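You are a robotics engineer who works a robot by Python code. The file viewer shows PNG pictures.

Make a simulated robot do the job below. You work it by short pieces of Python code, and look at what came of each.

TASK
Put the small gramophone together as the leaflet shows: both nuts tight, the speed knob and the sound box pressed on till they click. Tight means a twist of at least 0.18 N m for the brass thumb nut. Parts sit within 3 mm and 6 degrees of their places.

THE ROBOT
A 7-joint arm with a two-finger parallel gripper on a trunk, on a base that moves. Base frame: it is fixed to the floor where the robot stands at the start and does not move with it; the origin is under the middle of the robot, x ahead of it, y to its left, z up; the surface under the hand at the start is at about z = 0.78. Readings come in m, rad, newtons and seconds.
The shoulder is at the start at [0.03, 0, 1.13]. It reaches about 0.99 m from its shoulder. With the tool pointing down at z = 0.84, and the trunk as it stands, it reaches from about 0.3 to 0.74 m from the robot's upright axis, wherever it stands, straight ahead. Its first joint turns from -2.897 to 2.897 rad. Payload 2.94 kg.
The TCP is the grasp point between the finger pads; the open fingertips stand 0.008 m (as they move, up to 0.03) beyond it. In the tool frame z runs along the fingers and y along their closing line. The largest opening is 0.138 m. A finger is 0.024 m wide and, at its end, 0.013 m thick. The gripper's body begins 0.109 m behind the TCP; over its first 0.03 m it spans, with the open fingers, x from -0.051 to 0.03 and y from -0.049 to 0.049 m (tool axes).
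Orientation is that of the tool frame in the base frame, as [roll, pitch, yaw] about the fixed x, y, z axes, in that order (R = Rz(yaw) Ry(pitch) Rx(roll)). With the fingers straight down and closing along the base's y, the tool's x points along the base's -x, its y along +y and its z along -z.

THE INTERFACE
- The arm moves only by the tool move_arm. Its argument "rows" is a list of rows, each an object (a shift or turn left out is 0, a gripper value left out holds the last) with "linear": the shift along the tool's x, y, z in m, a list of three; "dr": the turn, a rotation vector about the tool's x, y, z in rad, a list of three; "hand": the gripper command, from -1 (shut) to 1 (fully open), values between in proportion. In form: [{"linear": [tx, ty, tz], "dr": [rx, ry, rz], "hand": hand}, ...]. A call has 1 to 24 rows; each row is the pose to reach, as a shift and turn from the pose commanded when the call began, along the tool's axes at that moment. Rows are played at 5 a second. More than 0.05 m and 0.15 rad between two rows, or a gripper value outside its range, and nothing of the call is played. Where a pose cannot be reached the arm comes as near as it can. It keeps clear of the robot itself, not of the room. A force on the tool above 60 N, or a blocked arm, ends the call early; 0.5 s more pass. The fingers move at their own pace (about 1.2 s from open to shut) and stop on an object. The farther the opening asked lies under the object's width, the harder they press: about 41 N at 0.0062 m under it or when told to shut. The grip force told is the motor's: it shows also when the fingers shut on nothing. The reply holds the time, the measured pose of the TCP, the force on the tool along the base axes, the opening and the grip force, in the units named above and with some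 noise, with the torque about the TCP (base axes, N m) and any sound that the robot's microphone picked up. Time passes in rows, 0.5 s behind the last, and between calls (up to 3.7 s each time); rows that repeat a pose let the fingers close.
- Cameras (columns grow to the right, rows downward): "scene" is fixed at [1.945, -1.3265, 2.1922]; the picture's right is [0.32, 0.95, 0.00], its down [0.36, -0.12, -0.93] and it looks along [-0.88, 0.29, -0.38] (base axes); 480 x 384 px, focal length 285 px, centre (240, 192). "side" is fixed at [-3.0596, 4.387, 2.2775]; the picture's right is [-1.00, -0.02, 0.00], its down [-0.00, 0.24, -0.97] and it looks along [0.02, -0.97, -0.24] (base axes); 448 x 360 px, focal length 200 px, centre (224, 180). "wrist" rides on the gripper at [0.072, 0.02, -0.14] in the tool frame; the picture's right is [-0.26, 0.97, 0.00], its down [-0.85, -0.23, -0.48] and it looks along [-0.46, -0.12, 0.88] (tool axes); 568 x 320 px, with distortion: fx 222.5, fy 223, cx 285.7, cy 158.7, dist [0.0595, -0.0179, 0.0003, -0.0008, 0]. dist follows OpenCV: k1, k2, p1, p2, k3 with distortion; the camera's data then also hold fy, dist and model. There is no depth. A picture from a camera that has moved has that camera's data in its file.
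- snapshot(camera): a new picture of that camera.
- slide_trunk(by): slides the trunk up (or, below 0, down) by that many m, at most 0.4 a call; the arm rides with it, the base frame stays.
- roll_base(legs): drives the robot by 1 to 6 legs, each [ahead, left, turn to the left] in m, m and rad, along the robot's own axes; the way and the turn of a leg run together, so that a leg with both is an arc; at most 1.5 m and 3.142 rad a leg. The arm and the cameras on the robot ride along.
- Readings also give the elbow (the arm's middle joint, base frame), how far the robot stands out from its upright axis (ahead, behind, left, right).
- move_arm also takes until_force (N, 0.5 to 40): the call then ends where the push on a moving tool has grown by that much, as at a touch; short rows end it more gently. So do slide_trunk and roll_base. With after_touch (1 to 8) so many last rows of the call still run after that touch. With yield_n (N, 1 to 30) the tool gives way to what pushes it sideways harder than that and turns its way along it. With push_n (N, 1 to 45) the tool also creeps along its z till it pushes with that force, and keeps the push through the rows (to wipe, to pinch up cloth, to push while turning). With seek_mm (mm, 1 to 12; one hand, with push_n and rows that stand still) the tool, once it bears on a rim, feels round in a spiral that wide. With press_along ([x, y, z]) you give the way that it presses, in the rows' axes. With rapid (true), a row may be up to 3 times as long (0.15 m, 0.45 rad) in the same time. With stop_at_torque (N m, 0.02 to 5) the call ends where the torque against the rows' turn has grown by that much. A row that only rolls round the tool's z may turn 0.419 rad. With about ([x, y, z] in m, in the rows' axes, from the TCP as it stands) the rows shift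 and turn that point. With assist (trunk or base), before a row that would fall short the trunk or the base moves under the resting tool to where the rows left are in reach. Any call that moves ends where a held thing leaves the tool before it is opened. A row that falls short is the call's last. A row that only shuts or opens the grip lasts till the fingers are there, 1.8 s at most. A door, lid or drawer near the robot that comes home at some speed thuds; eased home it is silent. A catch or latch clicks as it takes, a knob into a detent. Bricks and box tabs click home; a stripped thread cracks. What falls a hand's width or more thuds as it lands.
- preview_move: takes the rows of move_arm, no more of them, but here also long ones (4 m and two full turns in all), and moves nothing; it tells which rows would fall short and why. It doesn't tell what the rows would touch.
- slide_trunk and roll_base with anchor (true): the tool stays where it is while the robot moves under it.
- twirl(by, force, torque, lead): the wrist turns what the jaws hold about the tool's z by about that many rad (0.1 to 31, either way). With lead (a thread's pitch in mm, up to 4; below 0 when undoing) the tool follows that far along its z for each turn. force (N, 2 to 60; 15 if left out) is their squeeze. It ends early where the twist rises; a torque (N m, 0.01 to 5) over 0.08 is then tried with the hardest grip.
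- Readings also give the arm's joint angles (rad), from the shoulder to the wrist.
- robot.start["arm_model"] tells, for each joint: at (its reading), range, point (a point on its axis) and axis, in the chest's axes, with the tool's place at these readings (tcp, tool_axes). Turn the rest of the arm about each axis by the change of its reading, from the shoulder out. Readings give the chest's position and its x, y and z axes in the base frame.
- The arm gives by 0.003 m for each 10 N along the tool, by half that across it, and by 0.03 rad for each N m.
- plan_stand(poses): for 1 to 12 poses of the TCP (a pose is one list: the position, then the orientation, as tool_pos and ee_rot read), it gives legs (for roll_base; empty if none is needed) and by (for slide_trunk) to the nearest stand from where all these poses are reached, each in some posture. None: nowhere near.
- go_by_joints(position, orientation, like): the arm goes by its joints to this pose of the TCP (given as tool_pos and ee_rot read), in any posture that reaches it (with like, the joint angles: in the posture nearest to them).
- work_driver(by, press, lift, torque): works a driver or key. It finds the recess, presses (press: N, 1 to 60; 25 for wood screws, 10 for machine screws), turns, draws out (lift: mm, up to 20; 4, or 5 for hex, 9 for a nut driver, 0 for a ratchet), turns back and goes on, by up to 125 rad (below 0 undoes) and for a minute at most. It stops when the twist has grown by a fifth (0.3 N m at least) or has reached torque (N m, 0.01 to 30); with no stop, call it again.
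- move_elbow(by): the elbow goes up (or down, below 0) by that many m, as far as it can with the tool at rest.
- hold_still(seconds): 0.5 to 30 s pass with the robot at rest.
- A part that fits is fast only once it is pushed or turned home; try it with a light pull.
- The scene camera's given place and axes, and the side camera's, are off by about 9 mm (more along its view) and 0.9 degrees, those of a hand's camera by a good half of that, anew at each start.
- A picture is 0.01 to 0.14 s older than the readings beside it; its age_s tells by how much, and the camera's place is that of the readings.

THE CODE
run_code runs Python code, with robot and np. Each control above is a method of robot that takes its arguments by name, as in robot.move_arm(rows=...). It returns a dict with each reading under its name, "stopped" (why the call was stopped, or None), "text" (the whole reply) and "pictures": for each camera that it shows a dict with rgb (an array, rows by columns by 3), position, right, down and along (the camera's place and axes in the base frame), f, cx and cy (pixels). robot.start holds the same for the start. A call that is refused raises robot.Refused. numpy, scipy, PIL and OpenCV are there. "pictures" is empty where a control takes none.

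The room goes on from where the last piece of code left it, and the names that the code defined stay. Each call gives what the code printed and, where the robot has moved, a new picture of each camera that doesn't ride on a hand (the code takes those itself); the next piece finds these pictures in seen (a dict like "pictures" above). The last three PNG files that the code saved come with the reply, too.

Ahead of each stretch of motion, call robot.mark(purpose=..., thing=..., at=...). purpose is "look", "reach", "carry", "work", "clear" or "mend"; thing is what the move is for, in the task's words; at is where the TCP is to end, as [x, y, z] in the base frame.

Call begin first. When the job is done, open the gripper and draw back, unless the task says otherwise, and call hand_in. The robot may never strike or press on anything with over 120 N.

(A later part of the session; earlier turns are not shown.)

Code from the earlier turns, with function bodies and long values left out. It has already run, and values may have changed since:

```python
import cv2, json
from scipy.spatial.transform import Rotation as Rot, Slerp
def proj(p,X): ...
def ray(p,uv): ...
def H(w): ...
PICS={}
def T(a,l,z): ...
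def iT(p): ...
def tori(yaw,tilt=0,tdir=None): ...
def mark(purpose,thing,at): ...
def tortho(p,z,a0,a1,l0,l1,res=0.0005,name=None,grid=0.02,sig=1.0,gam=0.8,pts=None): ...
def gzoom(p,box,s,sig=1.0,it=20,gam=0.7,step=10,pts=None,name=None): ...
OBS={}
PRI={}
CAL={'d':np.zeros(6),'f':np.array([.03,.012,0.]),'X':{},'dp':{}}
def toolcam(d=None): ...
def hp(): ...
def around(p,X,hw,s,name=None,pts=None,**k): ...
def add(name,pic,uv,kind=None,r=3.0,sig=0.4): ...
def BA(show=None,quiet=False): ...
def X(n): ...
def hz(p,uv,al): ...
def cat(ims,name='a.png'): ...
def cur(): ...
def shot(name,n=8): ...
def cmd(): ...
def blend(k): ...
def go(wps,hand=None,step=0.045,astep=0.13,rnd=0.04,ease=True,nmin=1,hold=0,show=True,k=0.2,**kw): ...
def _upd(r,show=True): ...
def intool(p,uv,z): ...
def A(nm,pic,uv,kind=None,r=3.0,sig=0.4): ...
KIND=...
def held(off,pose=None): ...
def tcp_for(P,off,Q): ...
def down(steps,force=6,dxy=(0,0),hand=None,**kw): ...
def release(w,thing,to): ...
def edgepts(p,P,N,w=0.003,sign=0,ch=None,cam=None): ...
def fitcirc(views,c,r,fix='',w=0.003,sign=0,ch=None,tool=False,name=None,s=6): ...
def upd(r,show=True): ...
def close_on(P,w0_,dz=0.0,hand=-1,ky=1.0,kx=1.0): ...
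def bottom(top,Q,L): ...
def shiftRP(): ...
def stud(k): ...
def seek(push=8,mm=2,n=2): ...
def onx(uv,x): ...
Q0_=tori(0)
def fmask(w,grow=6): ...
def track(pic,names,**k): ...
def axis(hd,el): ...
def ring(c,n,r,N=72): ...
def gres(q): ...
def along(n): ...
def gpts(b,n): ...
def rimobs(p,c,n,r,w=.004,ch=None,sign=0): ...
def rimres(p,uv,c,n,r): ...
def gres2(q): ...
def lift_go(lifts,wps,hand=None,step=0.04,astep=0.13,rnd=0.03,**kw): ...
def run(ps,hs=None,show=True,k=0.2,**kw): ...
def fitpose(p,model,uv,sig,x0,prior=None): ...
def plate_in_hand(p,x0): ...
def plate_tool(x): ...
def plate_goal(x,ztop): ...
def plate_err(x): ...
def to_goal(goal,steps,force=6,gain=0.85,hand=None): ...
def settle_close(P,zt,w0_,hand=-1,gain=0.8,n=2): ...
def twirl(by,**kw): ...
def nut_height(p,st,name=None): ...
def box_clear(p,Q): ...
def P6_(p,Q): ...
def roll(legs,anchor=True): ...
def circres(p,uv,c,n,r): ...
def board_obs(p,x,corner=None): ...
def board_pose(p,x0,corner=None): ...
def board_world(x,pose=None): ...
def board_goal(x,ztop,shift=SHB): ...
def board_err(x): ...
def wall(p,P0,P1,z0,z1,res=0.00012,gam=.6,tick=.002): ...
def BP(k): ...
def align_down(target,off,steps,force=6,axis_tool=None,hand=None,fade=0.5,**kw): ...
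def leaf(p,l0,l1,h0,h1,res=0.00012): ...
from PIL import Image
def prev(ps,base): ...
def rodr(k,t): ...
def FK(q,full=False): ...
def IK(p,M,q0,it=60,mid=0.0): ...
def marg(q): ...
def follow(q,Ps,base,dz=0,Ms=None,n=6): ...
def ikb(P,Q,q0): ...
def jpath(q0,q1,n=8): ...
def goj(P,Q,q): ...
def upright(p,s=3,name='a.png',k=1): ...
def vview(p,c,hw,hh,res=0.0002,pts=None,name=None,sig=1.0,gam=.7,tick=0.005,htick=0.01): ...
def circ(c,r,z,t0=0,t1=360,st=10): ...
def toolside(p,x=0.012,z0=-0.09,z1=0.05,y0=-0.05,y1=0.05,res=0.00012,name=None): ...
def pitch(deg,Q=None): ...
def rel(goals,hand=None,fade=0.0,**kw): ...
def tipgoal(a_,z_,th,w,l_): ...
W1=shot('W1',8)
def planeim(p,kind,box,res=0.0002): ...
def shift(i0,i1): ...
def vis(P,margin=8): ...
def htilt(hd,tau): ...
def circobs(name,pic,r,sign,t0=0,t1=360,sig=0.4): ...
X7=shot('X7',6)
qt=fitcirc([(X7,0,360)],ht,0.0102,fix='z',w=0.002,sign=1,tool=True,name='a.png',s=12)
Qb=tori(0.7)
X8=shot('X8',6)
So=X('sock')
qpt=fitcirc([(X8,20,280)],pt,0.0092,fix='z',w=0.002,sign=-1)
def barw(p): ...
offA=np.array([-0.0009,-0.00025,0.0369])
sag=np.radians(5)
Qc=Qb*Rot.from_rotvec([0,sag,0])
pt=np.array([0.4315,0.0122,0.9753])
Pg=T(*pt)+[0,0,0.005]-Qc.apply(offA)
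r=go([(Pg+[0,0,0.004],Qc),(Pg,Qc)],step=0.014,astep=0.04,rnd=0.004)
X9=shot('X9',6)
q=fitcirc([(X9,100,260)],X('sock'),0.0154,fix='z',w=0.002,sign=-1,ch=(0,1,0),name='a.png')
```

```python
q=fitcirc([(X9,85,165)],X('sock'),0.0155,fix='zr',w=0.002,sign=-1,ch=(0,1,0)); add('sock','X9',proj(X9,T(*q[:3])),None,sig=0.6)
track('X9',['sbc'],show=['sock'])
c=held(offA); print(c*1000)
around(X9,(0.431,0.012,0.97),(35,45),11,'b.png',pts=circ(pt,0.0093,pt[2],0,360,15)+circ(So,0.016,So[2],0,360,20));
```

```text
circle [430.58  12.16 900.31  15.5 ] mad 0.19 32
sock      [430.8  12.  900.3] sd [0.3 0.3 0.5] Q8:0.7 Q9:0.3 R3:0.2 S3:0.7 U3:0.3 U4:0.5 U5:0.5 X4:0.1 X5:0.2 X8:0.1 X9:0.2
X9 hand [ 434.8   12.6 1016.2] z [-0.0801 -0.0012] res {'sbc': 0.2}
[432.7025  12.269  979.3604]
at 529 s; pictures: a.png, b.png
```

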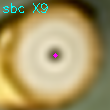

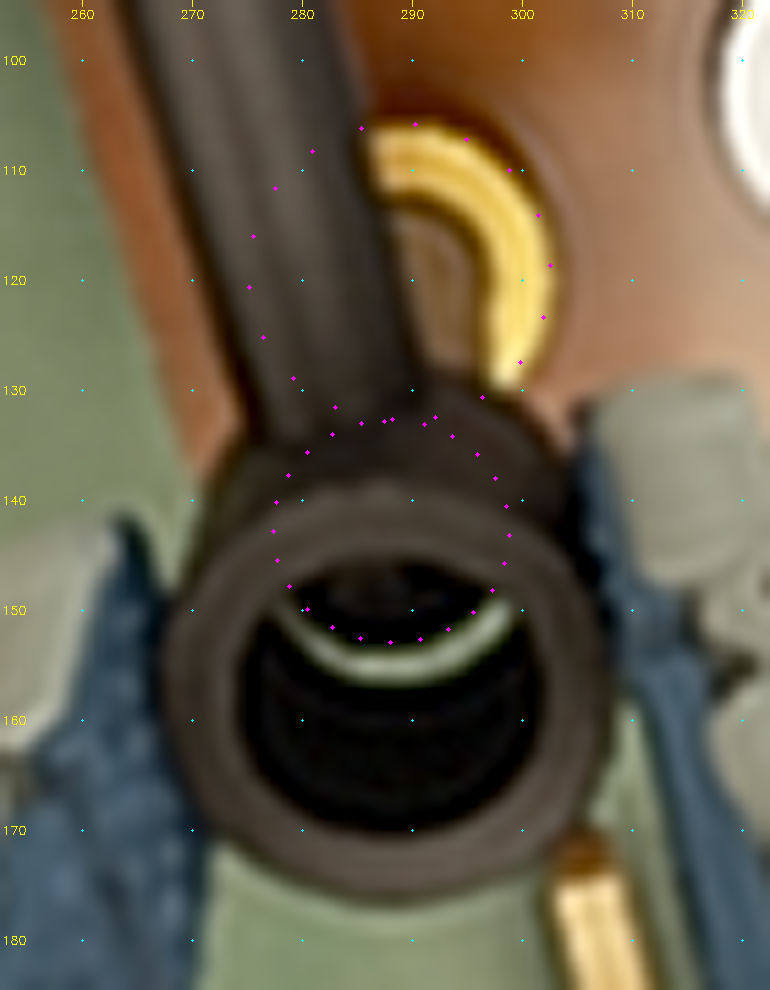

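```python
def bardir(p,sg):
    tcm=toolcam(); o=np.array(tcm['position']); ax=np.array([np.cos(sg),0,np.sin(sg)]); b0=np.array([0.0,-0.0002,0.028])
    s=np.arange(0.035,0.098,0.004); Pm=b0+s[:,None]*ax; out=[]
    for sgn in(1,-1):
        v=Pm-o; n=np.cross(v,ax); n/=np.linalg.norm(n,axis=1)[:,None]; n*=sgn*np.sign(n[:,1:2])
        uv,ok=edgepts(p,Pm+0.006*n,n,0.003,1,None,tcm); rv=ray(tcm,uv); nn=np.cross(ax,[0,1,0])
        Y=o+rv*(((b0-o)@nn)/(rv@nn))[:,None]; out.append(np.polyfit(Y[:,0],Y[:,1],1))
    m=np.mean(out,0); print('y at hub %.1f at fork %.1f'%(m[1]*1000,np.polyval(m,0.1076)*1000),'width',((np.polyval(out[0],[.04,.09])-np.polyval(out[1],[.04,.09]))*1000).round(1)); return np.polyval(m,0.1076)
bardir(X7,0); yf=bardir(X8,sag); bardir(X9,sag)
fk=(X('fkL')+X('fkR'))/2; print(fk, iT(cur()[0]+cur()[1].apply([0.1076,yf,0.037])))
```

```text
y at hub 0.1 at fork 0.4 width [14.3 14.4]
y at hub -0.0 at fork 0.4 width [14.2 14.4]
y at hub -0.2 at fork 0.4 width [14.1 14.4]
[0.3232 0.0111 0.9128] [0.3245 0.0114 0.9879]
at 529 s; pictures: none, as the robot has not moved
```

```python
r=align_down(np.array([0.4313,0.0121,0.9]),offA,[1,1.5,1.5,2,3,4,5,5,5,5,5,5,5,5,5,5,4,4,3,3,2,2,2],force=4,fade=0.3)
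X10=shot('X10',4)
Image.fromarray(X10['rgb']).resize((1704,960),Image.LANCZOS).save('b.png')
```

```text
error [ -1.4  -0.2 -79.4] tracking [ 0.9  0.  -0.7] righting mrad [0. 0. 0.]
t533.8 F [0.4, 0.0, 0.2] T [0.05, -0.04, -0.04] w 0.032 g 39.5 | stop: stopped in row 23: the force on the tool changed by as much as was asked; the commanded pose now lies on the row's line, as far along as the tool got 
    at [434.5  12.2 939. ] meas-cmd mm [ 1.7 -0.2  0. ] mrad [-4.  2.  2.] F(table) [ 0.4 -0.1  0.2]
    went down 77.2 of 83.0; held point [432.1  11.8 902.2]
X10 hand [434.   12.6 938.7] yaw 0.8 z [-0.0883 -0.0045]
at 534 s; pictures: scene, side, b.png
```

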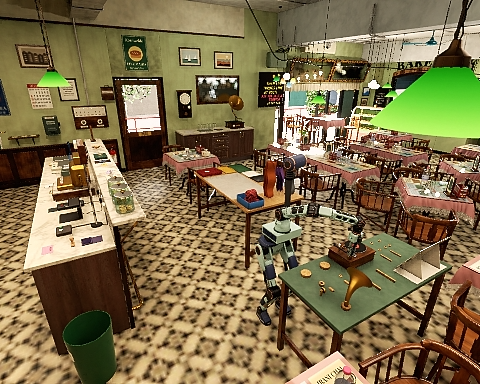

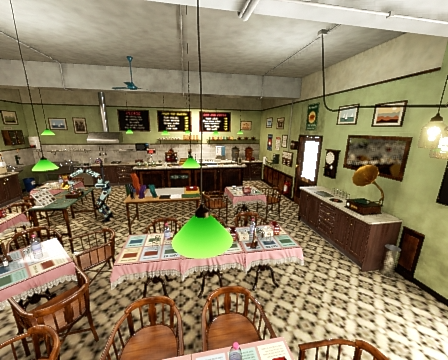

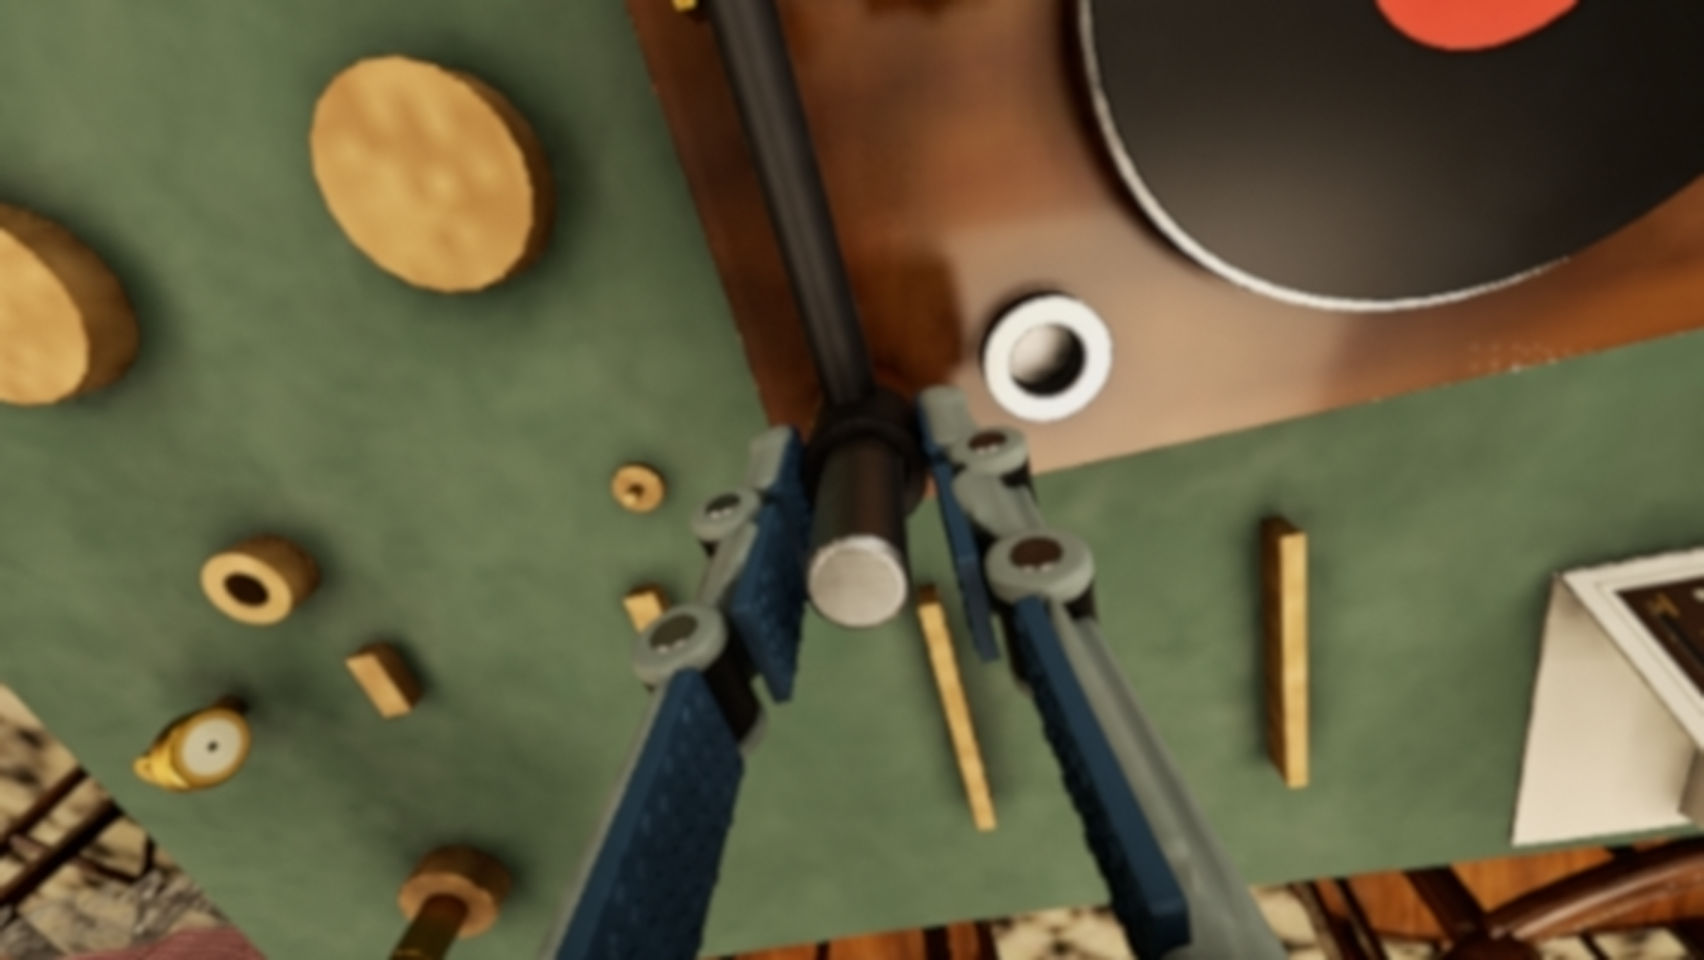

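```python
track('X10',['sbc'],show=['sbc'])
P=X('sbc')+[0,-0.012,0]
ims=[around(PICS[k],P,(26,22),10,None,pts=[X('sbc')]) for k in ('X8','X10','w0')]; cat(ims,'a.png')
ims=[around(PICS[k],P,(26,22),10,None,pts=[X('sbc')]) for k in ('X9','C1','H3')]; cat(ims,'b.png')
```

```text
sbc       [ 547.7 -370.8  816.1] sd [0.9 1.1 0.8] U5:0.1 U4:0.1 D3:0.1 w0:0.2 C1:0.0 H3:0.1 K1:0.0 N4:0.2 R3:0.1 U3:0.0 M3:0.1 X8:0.2 X9:0.2 X10:0.1
X10 hand [433.9  12.5 938.7] z [-0.0884 -0.0045] res {'sbc': 0.1}
at 534 s; pictures: a.png, b.png
```

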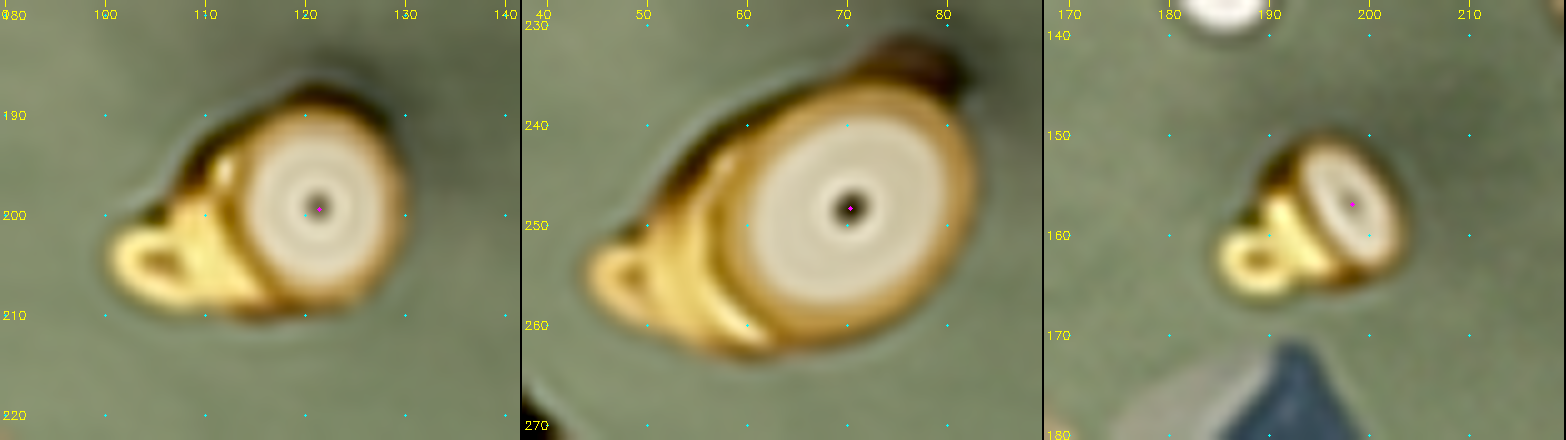

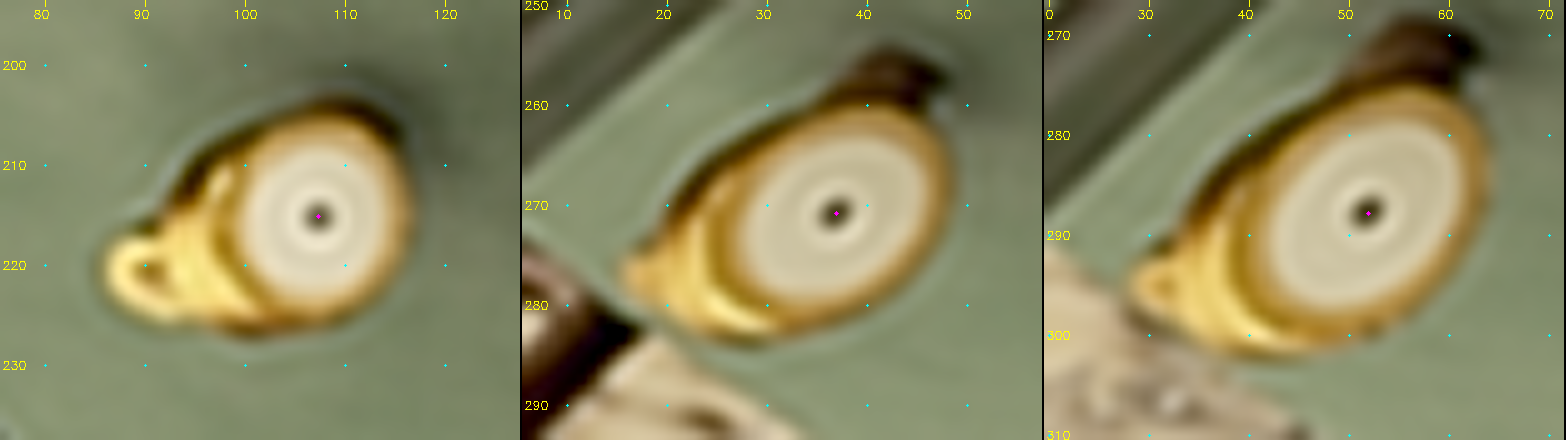

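```python
print(add('col','X8',(105.7,204.6),'d',2),add('col','w0',(189,162.4),'d',1.6),add('col','X9',(90.3,220.4),'d',2))
BA(show=['col','sbc'])
a,Q=cmd(); release(0.044,'tone arm',a+[0,0,0.085])
Cc=X('col'); Sb=X('sbc'); G=np.array([Sb[0],(Sb[1]+(-0.4035))/2,0.8425])
mark('reach','sound box',T(*G))
ax_=Q.apply([0,0,1])
r=go([(a+[0,0,0.085],Rot.from_rotvec((Q0_*Q.inv()).as_rotvec()*0.4)*Q),(T(0.48,-0.2,0.99),Q0_),(T(G[0]-0.004,G[1]+0.005,0.925),Q0_),(T(G[0],G[1],0.880),Q0_)],hand=lambda t:H(0.044+0.006*min(1,max(0,t*3-1))),step=0.042,rnd=0.03)
print(r['joint angles'])
Y1=shot('Y1',6)
Image.fromarray(Y1['rgb']).resize((1704,960),Image.LANCZOS).save('b.png')
around(Y1,G-[0,0,0.025],(40,40),10,'a.png',pts=[Sb,Cc]);
```

```text
[105.9282 204.7115] [189.0084 162.4663] [ 90.7191 220.7549]
cal [  6.53   1.6    7.02   7.37 -12.45   4.22  28.21  11.82   0.87] sd [0.2 0.2 0.3 0.5 0.6 0.5 0.7 0.2 0.2] rms 0.41
col       [ 546.9 -395.7  825.2] sd [2.  2.7 2.8] X8:0.2 w0:0.2 X9:0.2
sbc       [ 547.7 -370.8  816.1] sd [0.9 1.1 0.8] U5:0.1 U4:0.1 D3:0.1 w0:0.2 C1:0.0 H3:0.1 K1:0.0 N4:0.1 R3:0.1 U3:0.0 M3:0.1 X8:0.2 X9:0.3 X10:0.1
t537.9 F [-0.1, 0.4, 0.0] T [-0.01, -0.03, 0.01] w 0.0488 g 0.0 | stop: None 
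    at [ 545.2 -388.5  880.3] meas-cmd mm [-2.5 -1.3  0.3] mrad [-2.  0. -4.] F(table) [-0.   0.4  0. ]
[0.723, 1.131, 0.995, 1.302, -0.953, 1.201, 0.36]
Y1 hand [ 545.6 -388.8  879.9] yaw -0.2 z [ 0.0004 -0.0014]
at 538 s; pictures: scene, side, b.png, a.png
```

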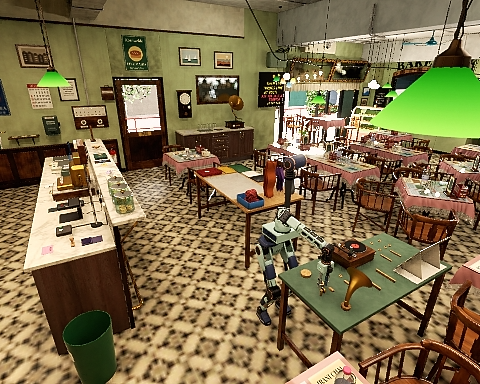

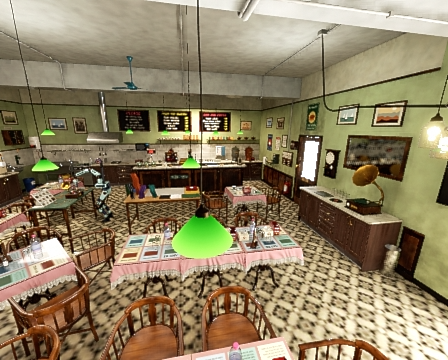

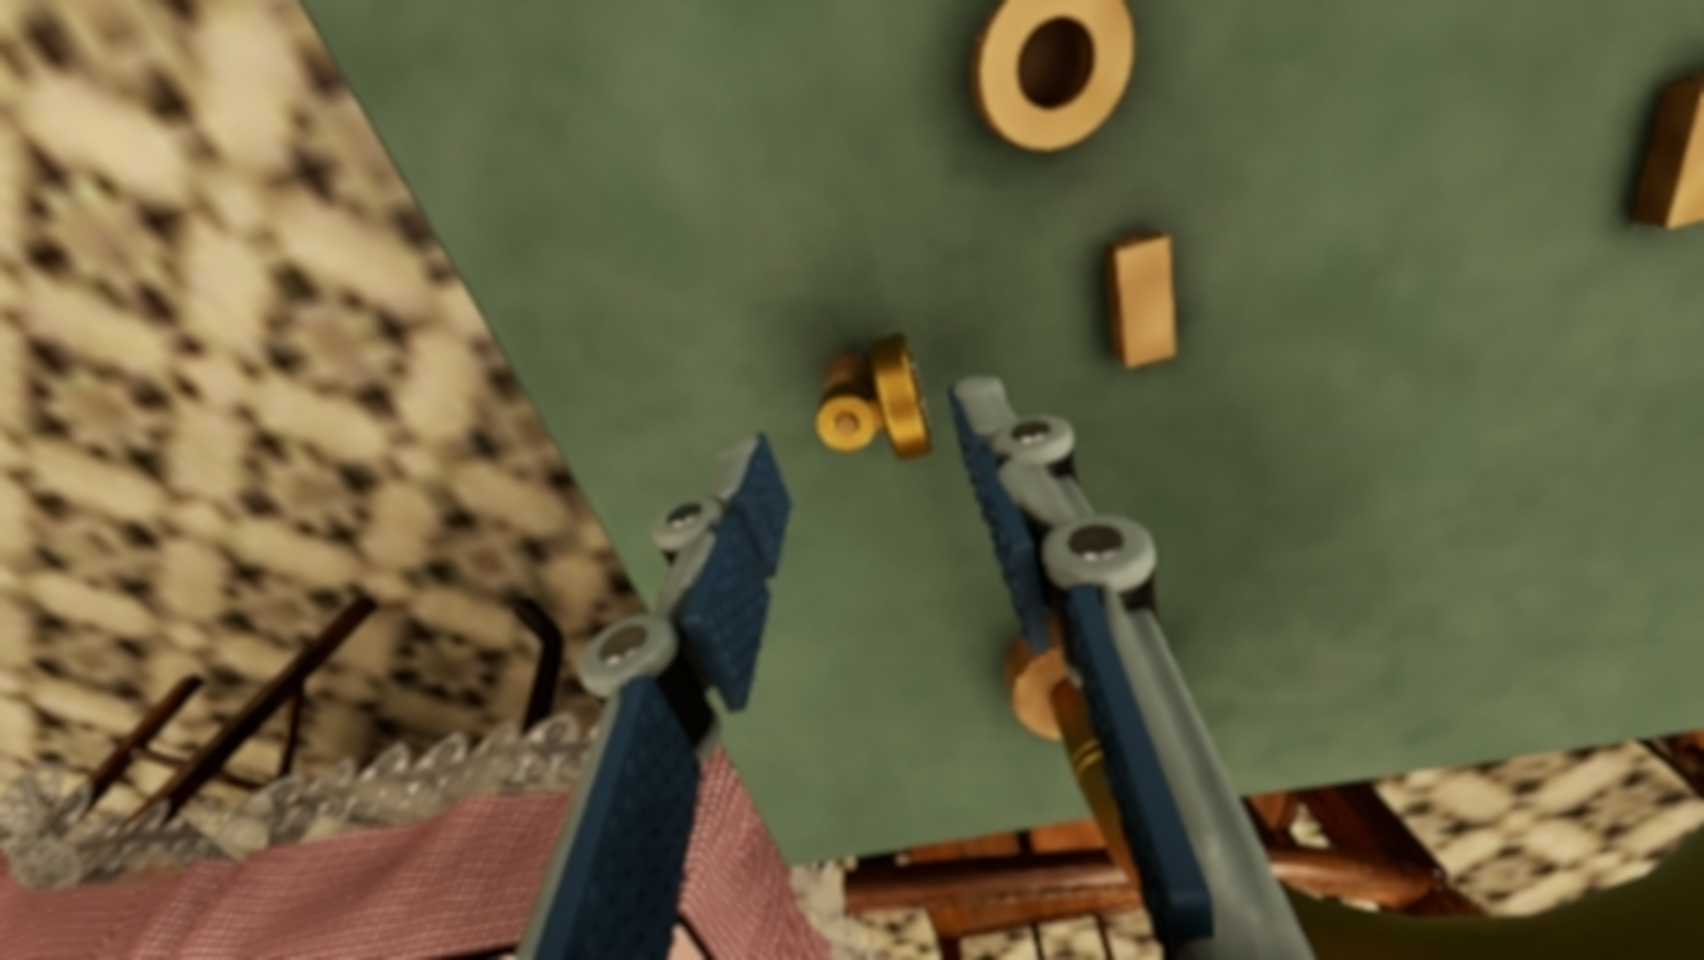

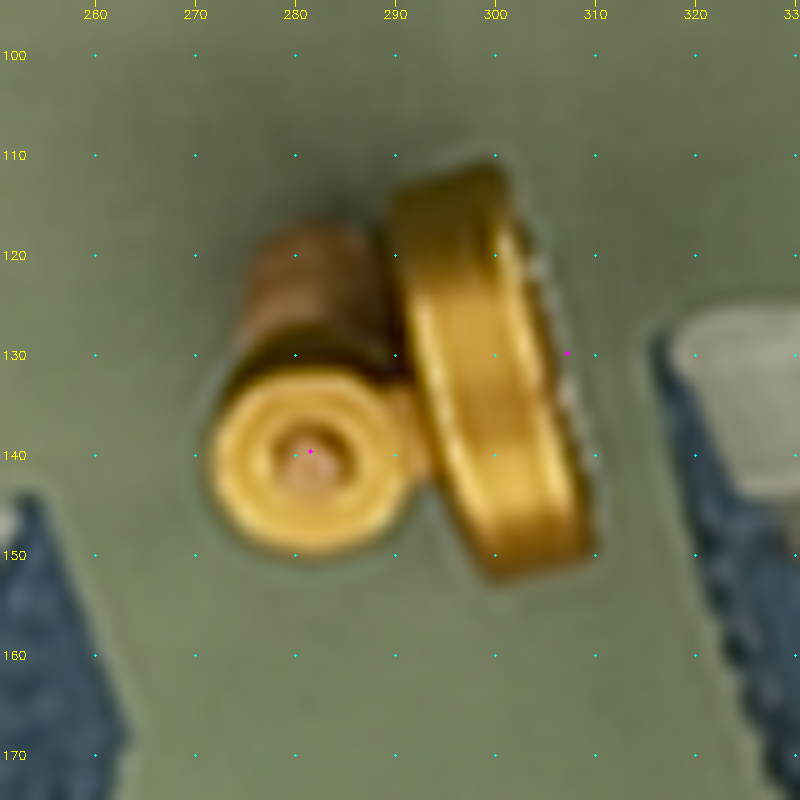

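```python
circobs('col','Y1',0.009,-1,120,420); add('col','W1',proj(W1,CAL['X']['col']),None,sig=50); del OBS['col']['W1']
PRI['col']=(0.826,0.0008); BA(show=['col','sbc'])
Cc=X('col'); qc=fitcirc([(Y1,120,420)],Cc,0.009,fix='z',w=0.002,sign=-1)
tortho(Y1,0.816,0.52,0.575,-0.415,-0.36,res=0.00008,name='a.png',grid=0.005,pts=[(Cc[0],Cc[1],0.009)]);
G=np.array([Cc[0],Cc[1]+0.0074,0.8425]); print(G,hp())
```

```text
circle [ 548.12 -395.87  825.23    9.02] mad 0.18 120
cal [  6.55   1.6    7.     7.42 -12.53   4.15  28.21  11.82   0.88] sd [0.2 0.2 0.3 0.5 0.6 0.5 0.7 0.2 0.2] rms 0.41
col       [ 547.2 -395.6  825.8] sd [0.7 0.7 0.7] X8:0.3 w0:0.1 X9:0.2 Y1:0.2
sbc       [ 547.9 -371.1  816. ] sd [0.9 1.1 0.8] U5:0.1 U4:0.0 D3:0.1 w0:0.2 C1:0.0 H3:0.1 K1:0.0 N4:0.1 R3:0.1 U3:0.1 M3:0.1 X8:0.1 X9:0.3 X10:0.1
circle [ 547.32 -395.57  825.77    8.99] mad 0.19 120
[ 0.5472 -0.3882  0.8425] [ 0.5451 -0.3886  0.8797]
at 538 s; pictures: a.png
```

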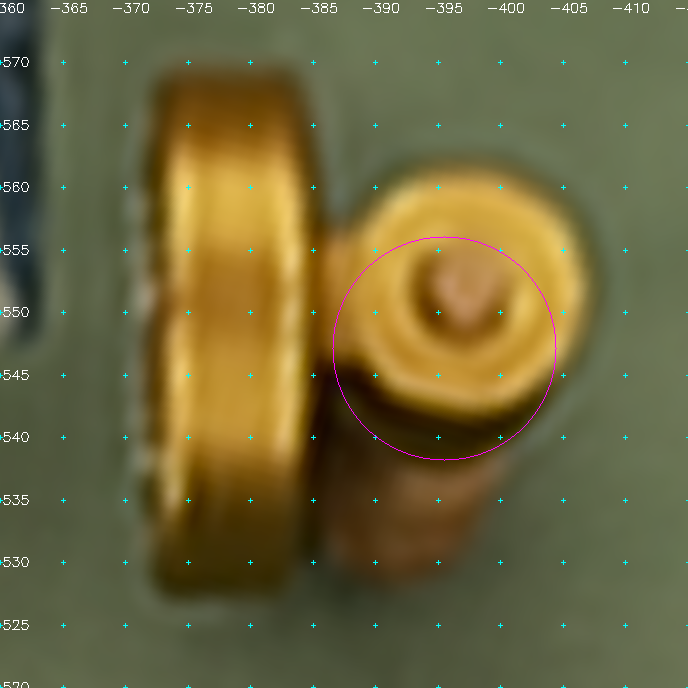

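```python
G=np.array([0.5474,-0.3882,0.8425])
gs=[((G[0],G[1],z),Q0_) for z in (0.870,0.857,0.847,0.8425,0.8425,0.8425,0.8425,0.8425)]
r=rel(gs,[H(0.046),H(0.044),H(0.042),H(0.041),H(0.038),-1,-1,-1],fade=0.4)
Y2=shot('Y2',6)
a,Qm=cur(); ct=Qm.inv().apply(CAL['X']['col']-a); print((ct*1000).round(1))
qt=fitcirc([(Y2,0,360)],ct,0.0036,fix='z',w=0.0015,sign=1,tool=True)
gzoom(Y2,(250,120,330,190),10,name='a.png');
```

```text
t540.2 F [-0.1, -1.6, 0.6] T [-0.03, 0.01, 0.04] w 0.0328 g 40.8 | stop: None 
    at [ 547.2 -387.8  842. ] meas-cmd mm [-1.4 -0.3 -0.7] mrad [-4. -0. -5.] F(table) [ 0.1 -1.   0.3]
Y2 hand [ 548.4 -388.3  842.2] yaw -0.2 z [ 0.0007 -0.0025]
[ 1.2 -7.2 16.4]
circle [ 0.21 -7.6  16.4   3.93] mad 0.10 144
at 540 s; pictures: scene, side, a.png
```

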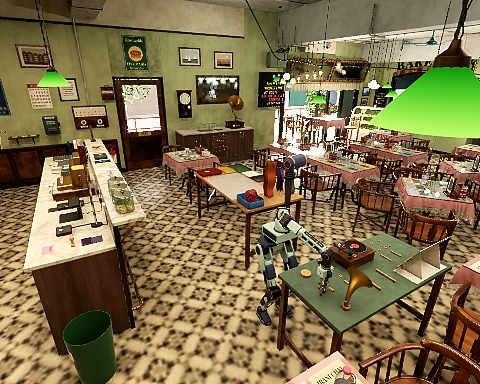

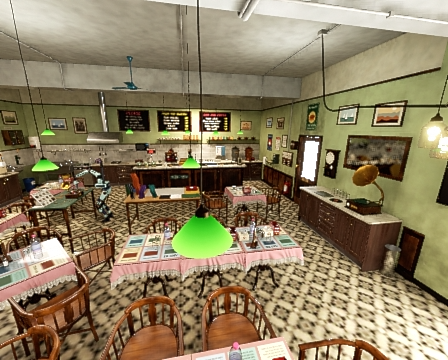

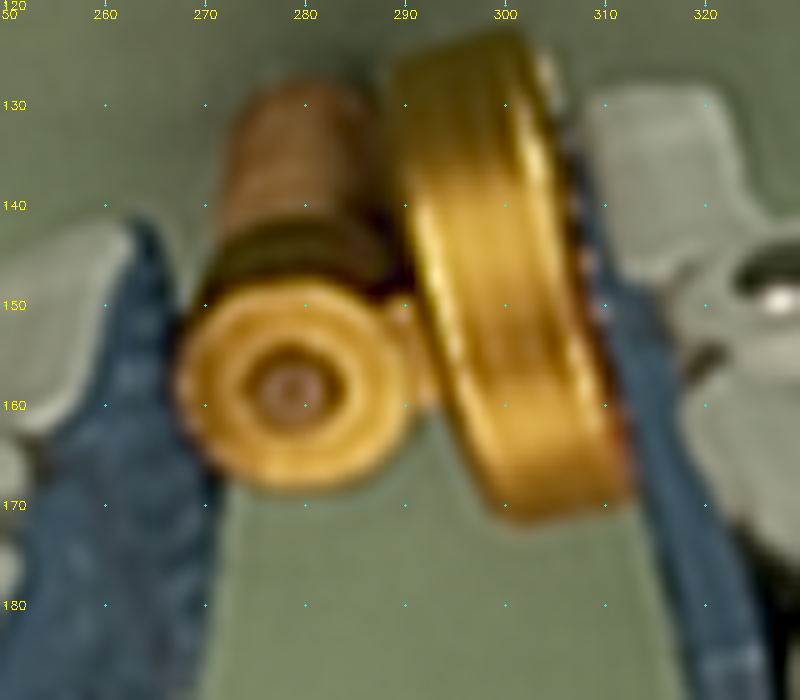

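```python
for n in('col','sbc'): OBS[n+'0']=OBS.pop(n); CAL['X'][n+'0']=CAL['X'].pop(n); KIND.pop(n,None)
PRI['col0']=PRI.pop('col')
offS=np.array([0.0002,-0.0076,0.0308]); Qs_=tori(0.5); pin=np.array([0.2727,0.0107,0.9275])
Pg=T(*pin)+[0,0,0.036]-Qs_.apply(offS); g=iT(Pg); print(g)
mark('carry','sound box',T(g[0],g[1],0.9475))
r=lift_go([3,5,8,12],[(T(0.52,-0.36,0.93),Q0_),(T(0.30,-0.06,1.0),Qs_),(Pg,Qs_)],step=0.04,rnd=0.05)
print(r['joint angles'])
Y3=shot('Y3',8)
Image.fromarray(Y3['rgb']).resize((1704,960),Image.LANCZOS).save('b.png')
gzoom(Y3,(250,100,330,190),10,name='a.png',pts=proj(Y3,np.array([T(*pin)])));
```

```text
[0.2728 0.0183 0.9943]
t544.5 F [0.3, -0.4, -0.6] T [-0.01, -0.01, 0.02] w 0.0328 g 40.4 | stop: None 
    at [272.3  18.9 995.7] meas-cmd mm [-0.5  0.6  1.4] mrad [-1.  4. -4.] F(table) [ 0.2 -0.5 -0.6]
[0.197, 0.66, 1.234, 1.906, -0.705, 1.105, 1.346]
Y3 hand [272.5  18.1 995.5] yaw 0.3 z [-0.002  -0.0006]
at 544 s; pictures: scene, side, b.png, a.png
```

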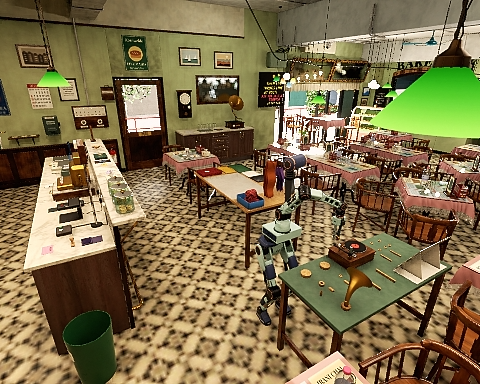

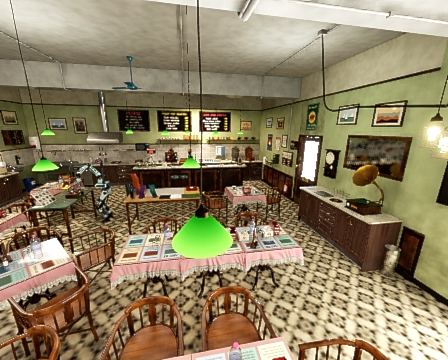

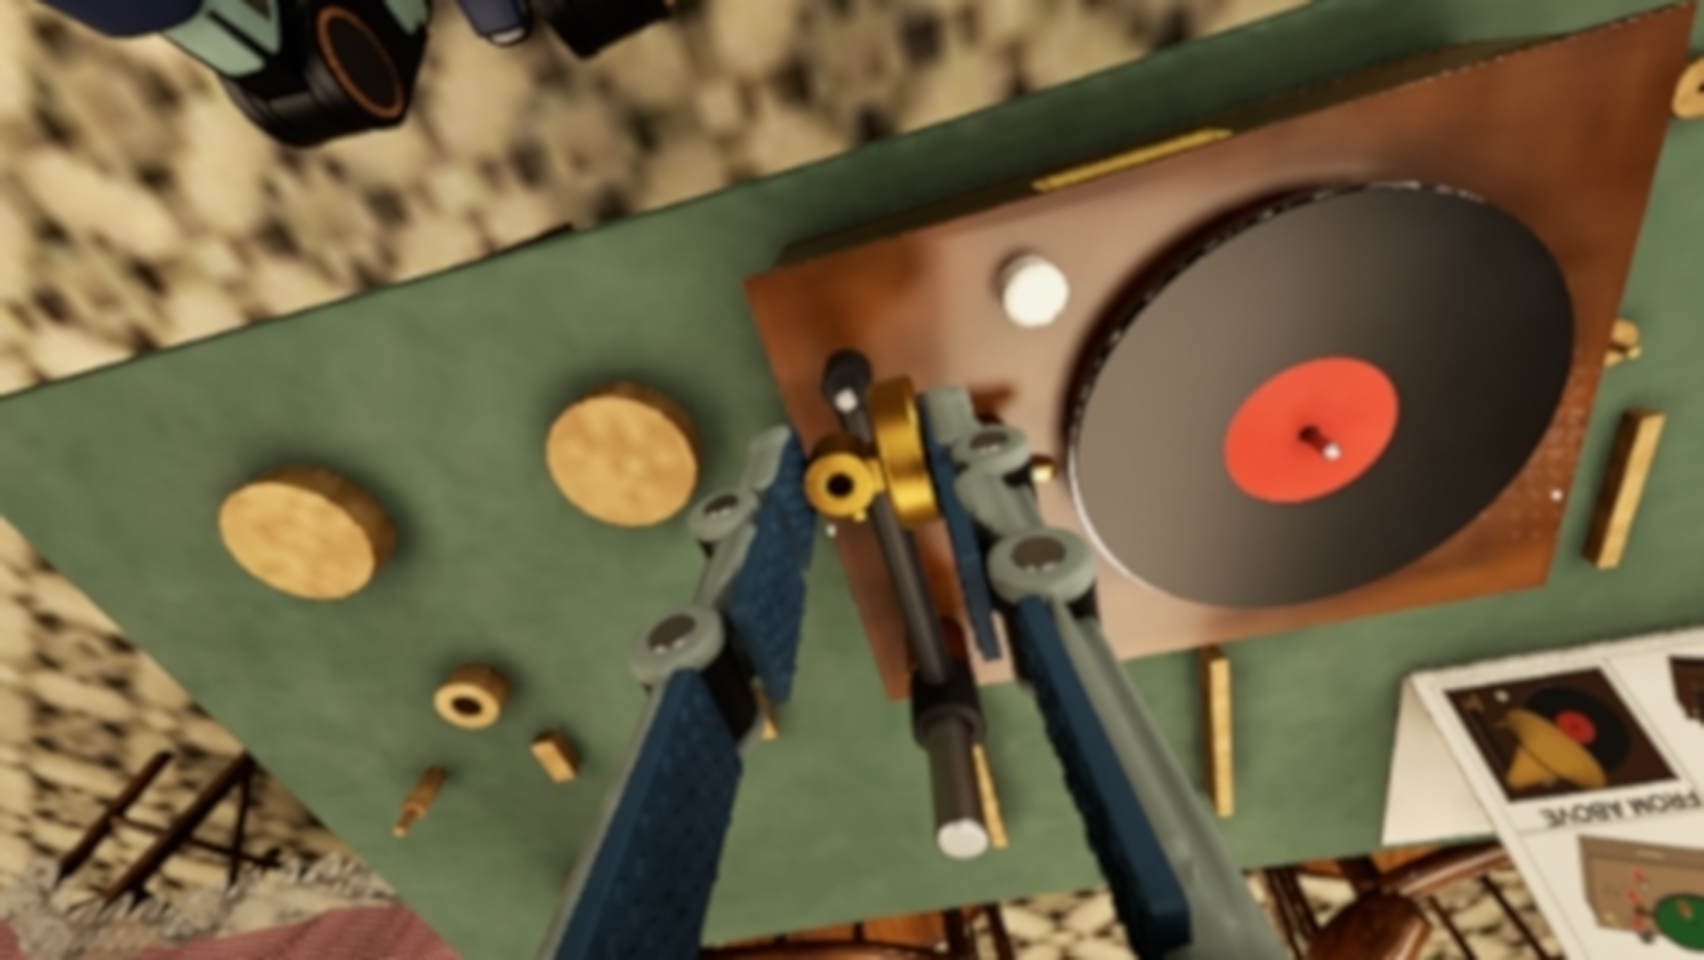

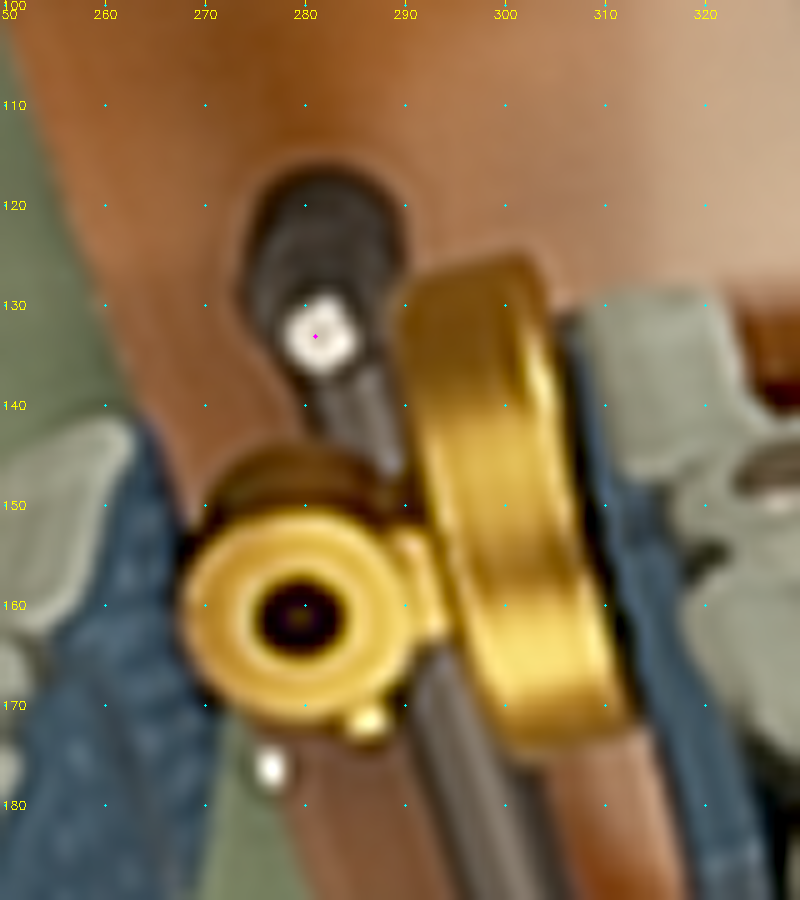

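```python
for p in (Y2,Y3):
    qa=fitcirc([(p,0,360)],[0 if p is Y2 else -0.002,-0.0076,0.0164],0.0036,fix='z',w=0.0015,sign=1,tool=True)
    qo=fitcirc([(p,-60,50),(p,150,215)],qa[:3],0.009,fix='z',w=0.0012,sign=-1,tool=True)
    qbm=fitcirc([(p,-50,30)],[qa[0],qa[1],0.0308],0.009,fix='zr',w=0.0015,sign=1,tool=True)
print(add('pin','Y3',(281.6,133),'b',3.6)); PRI['pin']=(0.9275,0.001)
print(add('ptop','Y3',(320.6,279.3),'b',7)); add('ptop','X8',proj(X8,T(*qpt[:3])),None,sig=2.0); PRI['ptop']=(0.9755,0.0007)
add('pblk','Y1',(351.5,20.3),None,sig=50); del OBS['pblk']
track('Y3',['stip','bNR'] if 'bNR' in KIND else ['stip'],show=['pin','ptop','stip'])
print(proj(Y3,CAL['X']['bNR']),proj(Y3,CAL['X']['bFR']),proj(Y3,CAL['X']['bFL']))
Image.fromarray(np.hstack([gzoom(Y3,b,8) for b in[(230,75,270,115),(280,215,345,300),(495,175,535,215)]+[]][:1]+[gzoom(Y3,(495,175,535,215),8)])).save('a.png'); gzoom(Y3,(280,200,350,300),8,name='b.png');
```

```text
circle [ 0.2  -7.62 16.4   3.92] mad 0.12 144
circle [ 0.55 -7.46 16.4   8.89] mad 0.12 70
circle [-0.54 -7.59 30.8   9.  ] mad 0.10 32
circle [-2.18 -7.81 16.4   3.53] mad 0.15 144
circle [-2.13 -7.93 16.4   9.09] mad 0.14 67
circle [-2.95 -8.12 30.8   9.  ] mad 0.15 26
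[281.8668 133.4304]
[323.5262 278.0077]
pin       [273.6  11.  927.5] sd [0.8 0.6 1. ] Y3:0.0
ptop      [431.6  15.2 975.4] sd [1.3 0.6 0.7] Y3:0.1 X8:3.3
stip      [348.1 173.8 906.1] sd [0.2 0.2 0.4] O3:0.1 N7:0.3 N6:0.2 P4:0.2 P7:0.1 R3:0.2 R4:0.2 X4:0.2 X5:0.1 Y3:0.1
Y3 hand [272.8  17.7 995.8] z [-0.0018 -0.0006] res {'stip': 0.1}
[247.5387  93.1065] [295.7259 233.3045] [514.3938 194.2688]
at 544 s; pictures: a.png, b.png
```

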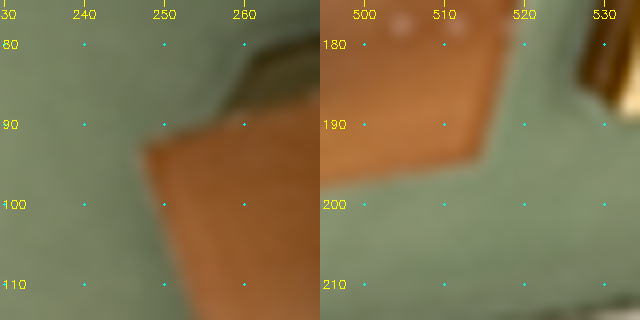

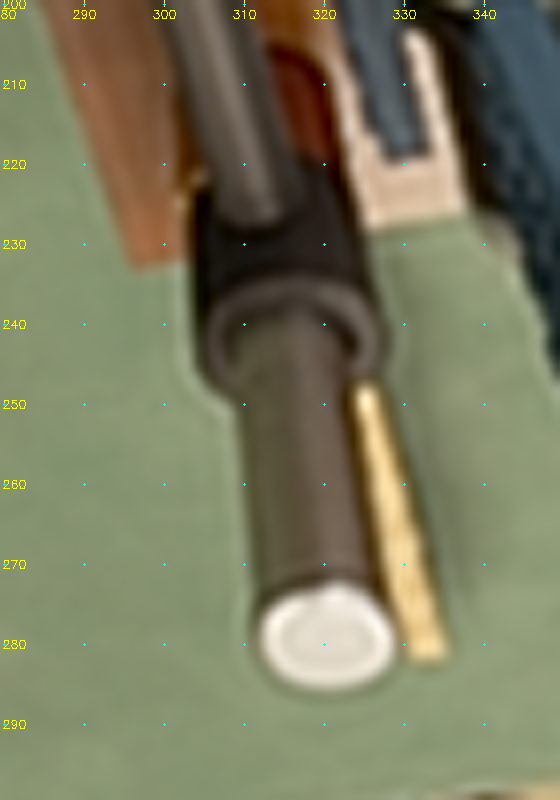

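```python
add('ptop','Y3',(320.3,279.2),None,sig=0.4); del OBS['ptop']['X8']
add('bNR','Y3',(247.0,92.8),None,sig=0.6); add('bFR','Y3',(295.9,233.3),None,sig=0.6); add('bFL','Y3',(514.6,194.4),None,sig=0.6)
BA(show=['pin','ptop'])
qq=fitcirc([(Y3,130,230)],(0.4309,0.012,0.927),0.016,fix='alr',w=0.003,sign=-1,name='a.png',s=10)
around(Y3,X('pin'),(20,20),16,'b.png',pts=circ(X('pin'),0.003,0.9275,0,360,30)+circ(X('pin'),0.008,0.9165,90,280,15)+circ(X('pin'),0.008,0.9025,120,250,15));
print(held(np.array([-0.0023,-0.008,0.0308]))*1000)
```

```text
cal [  6.55   1.61   7.     7.43 -12.55   4.18  28.2   11.82   0.88] sd [0.2 0.2 0.3 0.5 0.6 0.5 0.7 0.2 0.2] rms 0.40
pin       [273.7  11.2 927.5] sd [0.7 0.6 1. ] Y3:0.0
ptop      [432.3  11.8 975.5] sd [1.5 0.6 0.7] Y3:0.0
circle [430.9   12.   928.62  16.  ] mad 0.40 40
[275.2061   9.8429 964.7426]
at 544 s; pictures: a.png, b.png
```

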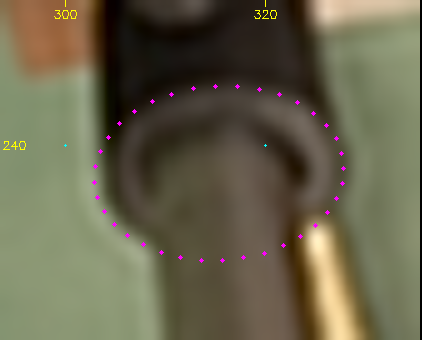

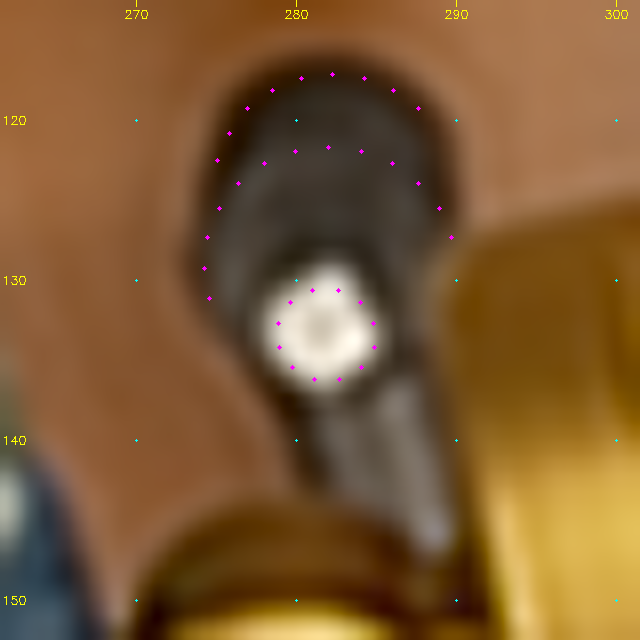

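```python
add('pin','Y3',(281.6,133.1),None,sig=0.4); PRI['pin']=(0.9287,0.0005); BA(show=['pin'],quiet=True)
offS=np.array([-0.0023,-0.008,0.0308]); pin=X('pin')
r=align_down(pin,offS,[7,11,10,4.5],force=4)
Y4=shot('Y4',8)
def cornerobs(pic,ref,names,hw=7):
    for n in names:
        u0=OBS[n][ref][0]; u1=proj(PICS[pic],CAL['X'][n])+(u0-proj(PICS[ref],CAL['X'][n]))
        g0=cv2.getRectSubPix(PICS[ref]['f32'].astype(np.float32),(2*hw+1,)*2,tuple(map(float,u0))); 
        for it in range(2):
            g1=cv2.getRectSubPix(PICS[pic]['f32'].astype(np.float32),(2*hw+1,)*2,tuple(map(float,u1)))
            ch=lambda g:np.ascontiguousarray(g[...,0]-g[...,1]) if n[0]=='b' else g.mean(2)
            M=np.eye(2,3,dtype=np.float32); cc,M=cv2.findTransformECC(ch(g0),ch(g1),M,cv2.MOTION_TRANSLATION,(3,100,1e-6),None,3); u1=u1+M[:,2]
        add(n,pic,u1,None,sig=0.5); print(n,u1.round(1),(u1-proj(PICS[pic],CAL['X'][n])).round(1),round(cc,3))
cornerobs('Y4','Y3',['bNR','bFR','bFL'])
track('Y4',['stip'],show=['pin'])
print(held(offS)*1000)
qa=fitcirc([(Y4,0,360)],[-0.002,-0.0076,0.0164],0.0036,fix='z',w=0.0015,sign=1,tool=True)
around(Y4,X('pin'),(25,25),14,'b.png',pts=circ(X('pin'),0.0085,0.9165,90,280,15)+circ(X('pin'),0.0085,0.9035,120,250,15));
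```

```text
pin       [272.8  11.2 928.7] sd [0.6 0.6 0.5] Y3:0.0
error [ -2.4   1.3 -36. ] tracking [ 0.2 -0.6  1. ] righting mrad [0. 0. 0.]
t546.3 F [-0.2, -0.6, 0.0] T [0.03, -0.02, -0.04] w 0.0328 g 40.4 | stop: None 
    at [270.1  19.6 963.6] meas-cmd mm [-0.3  0.2  1.5] mrad [-0.  3. -3.] F(table) [-0.3 -0.5  0. ]
    went down 31.9 of 32.5; held point [272.4  11.6 932.8]
Y4 hand [270.2  19.2 962.8] yaw 0.3 z [-0.0023 -0.0016]
bNR [241.3 103.2] [-0.7 -0.3] 1.0
bFR [295.9 252.2] [-0.2 -0.1] 0.999
bFL [535.8 212.3] [-0.5 -0.5] 0.996
pin       [272.8  11.1 928.7] sd [0.6 0.6 0.5] Y3:0.0
Y4 hand [270.4  19.6 963.2] z [-0.0022 -0.0011] res {'stip': 0.2}
[272.6689  11.6025 932.363 ]
circle [-2.2  -7.8  16.4   3.53] mad 0.14 144
at 546 s; pictures: scene, side, a.png, b.png
```

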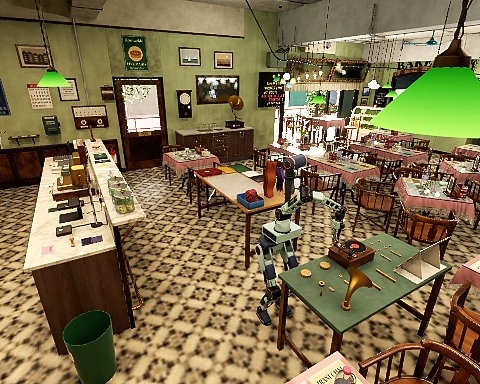

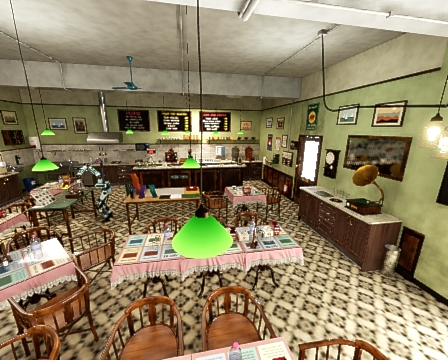

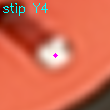

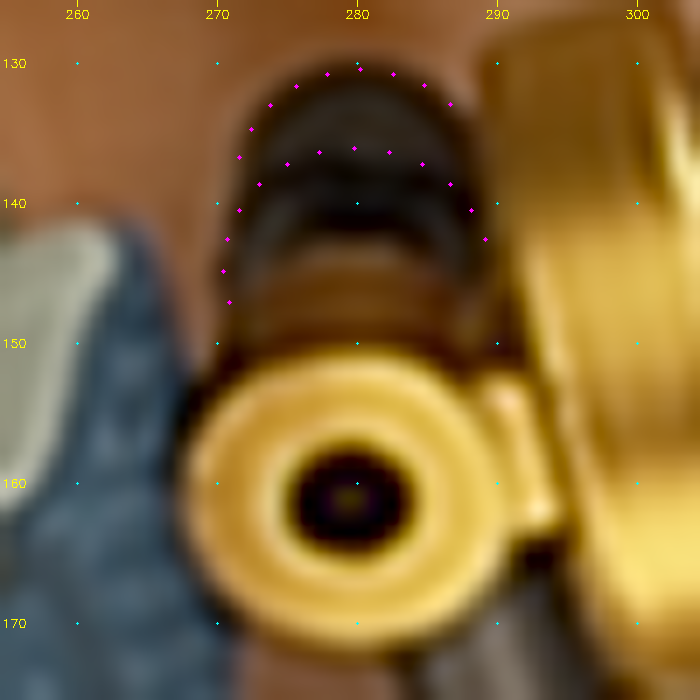

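```python
r=align_down(X('pin'),offS,[1,1,1,1,1,1,1,1.5,1.5,1.5,1.5,1.5,1.5,1.5,1.5],force=4,fade=0.3)
Y5=shot('Y5',8)
cornerobs('Y5','Y4',['bNR','bFR','bFL']); track('Y5',['stip'],show=['pin'])
print(held(offS)*1000)
around(Y5,X('pin'),(25,25),14,'b.png',pts=circ(X('pin'),0.0085,0.9165,90,280,15)+circ(X('pin'),0.0085,0.9035,120,250,15));
```

```text
error [ 0.1 -0.5 -3.7] tracking [0.  0.1 0.8] righting mrad [0. 0. 0.]
t550.1 F [0.0, -0.2, 3.3] T [-0.02, -0.12, -0.03] w 0.0328 g 40.7 | stop: stopped in row 15: the force on the tool changed by as much as was asked; the commanded pose now lies on the row's line, as far along as the tool got heard: snap
    at [270.5  20.6 944.3] meas-cmd mm [0.  1.5 0. ] mrad [-1. -3. -2.] F(table) [-0.  -0.2  3.3]
    went down 18.9 of 19.0; held point [272.9  12.5 913.5]
Y5 hand [271.   19.6 943.9] yaw 0.2 z [ 0.0027 -0.0014]
bNR [237.3 107.6] [-0.  -0.3] 1.0
bFR [296.1 262.1] [-0.  -0.7] 0.999
bFL [550. 222.] [-1.  -0.5] 0.998
pin       [272.8  11.2 928.7] sd [0.6 0.6 0.5] Y3:0.0
Y5 hand [271.   20.1 944.8] z [ 0.0029 -0.0013] res {'stip': 0.4}
[273.4063  12.0464 914.0014]
at 550 s; pictures: scene, side, a.png, b.png
```

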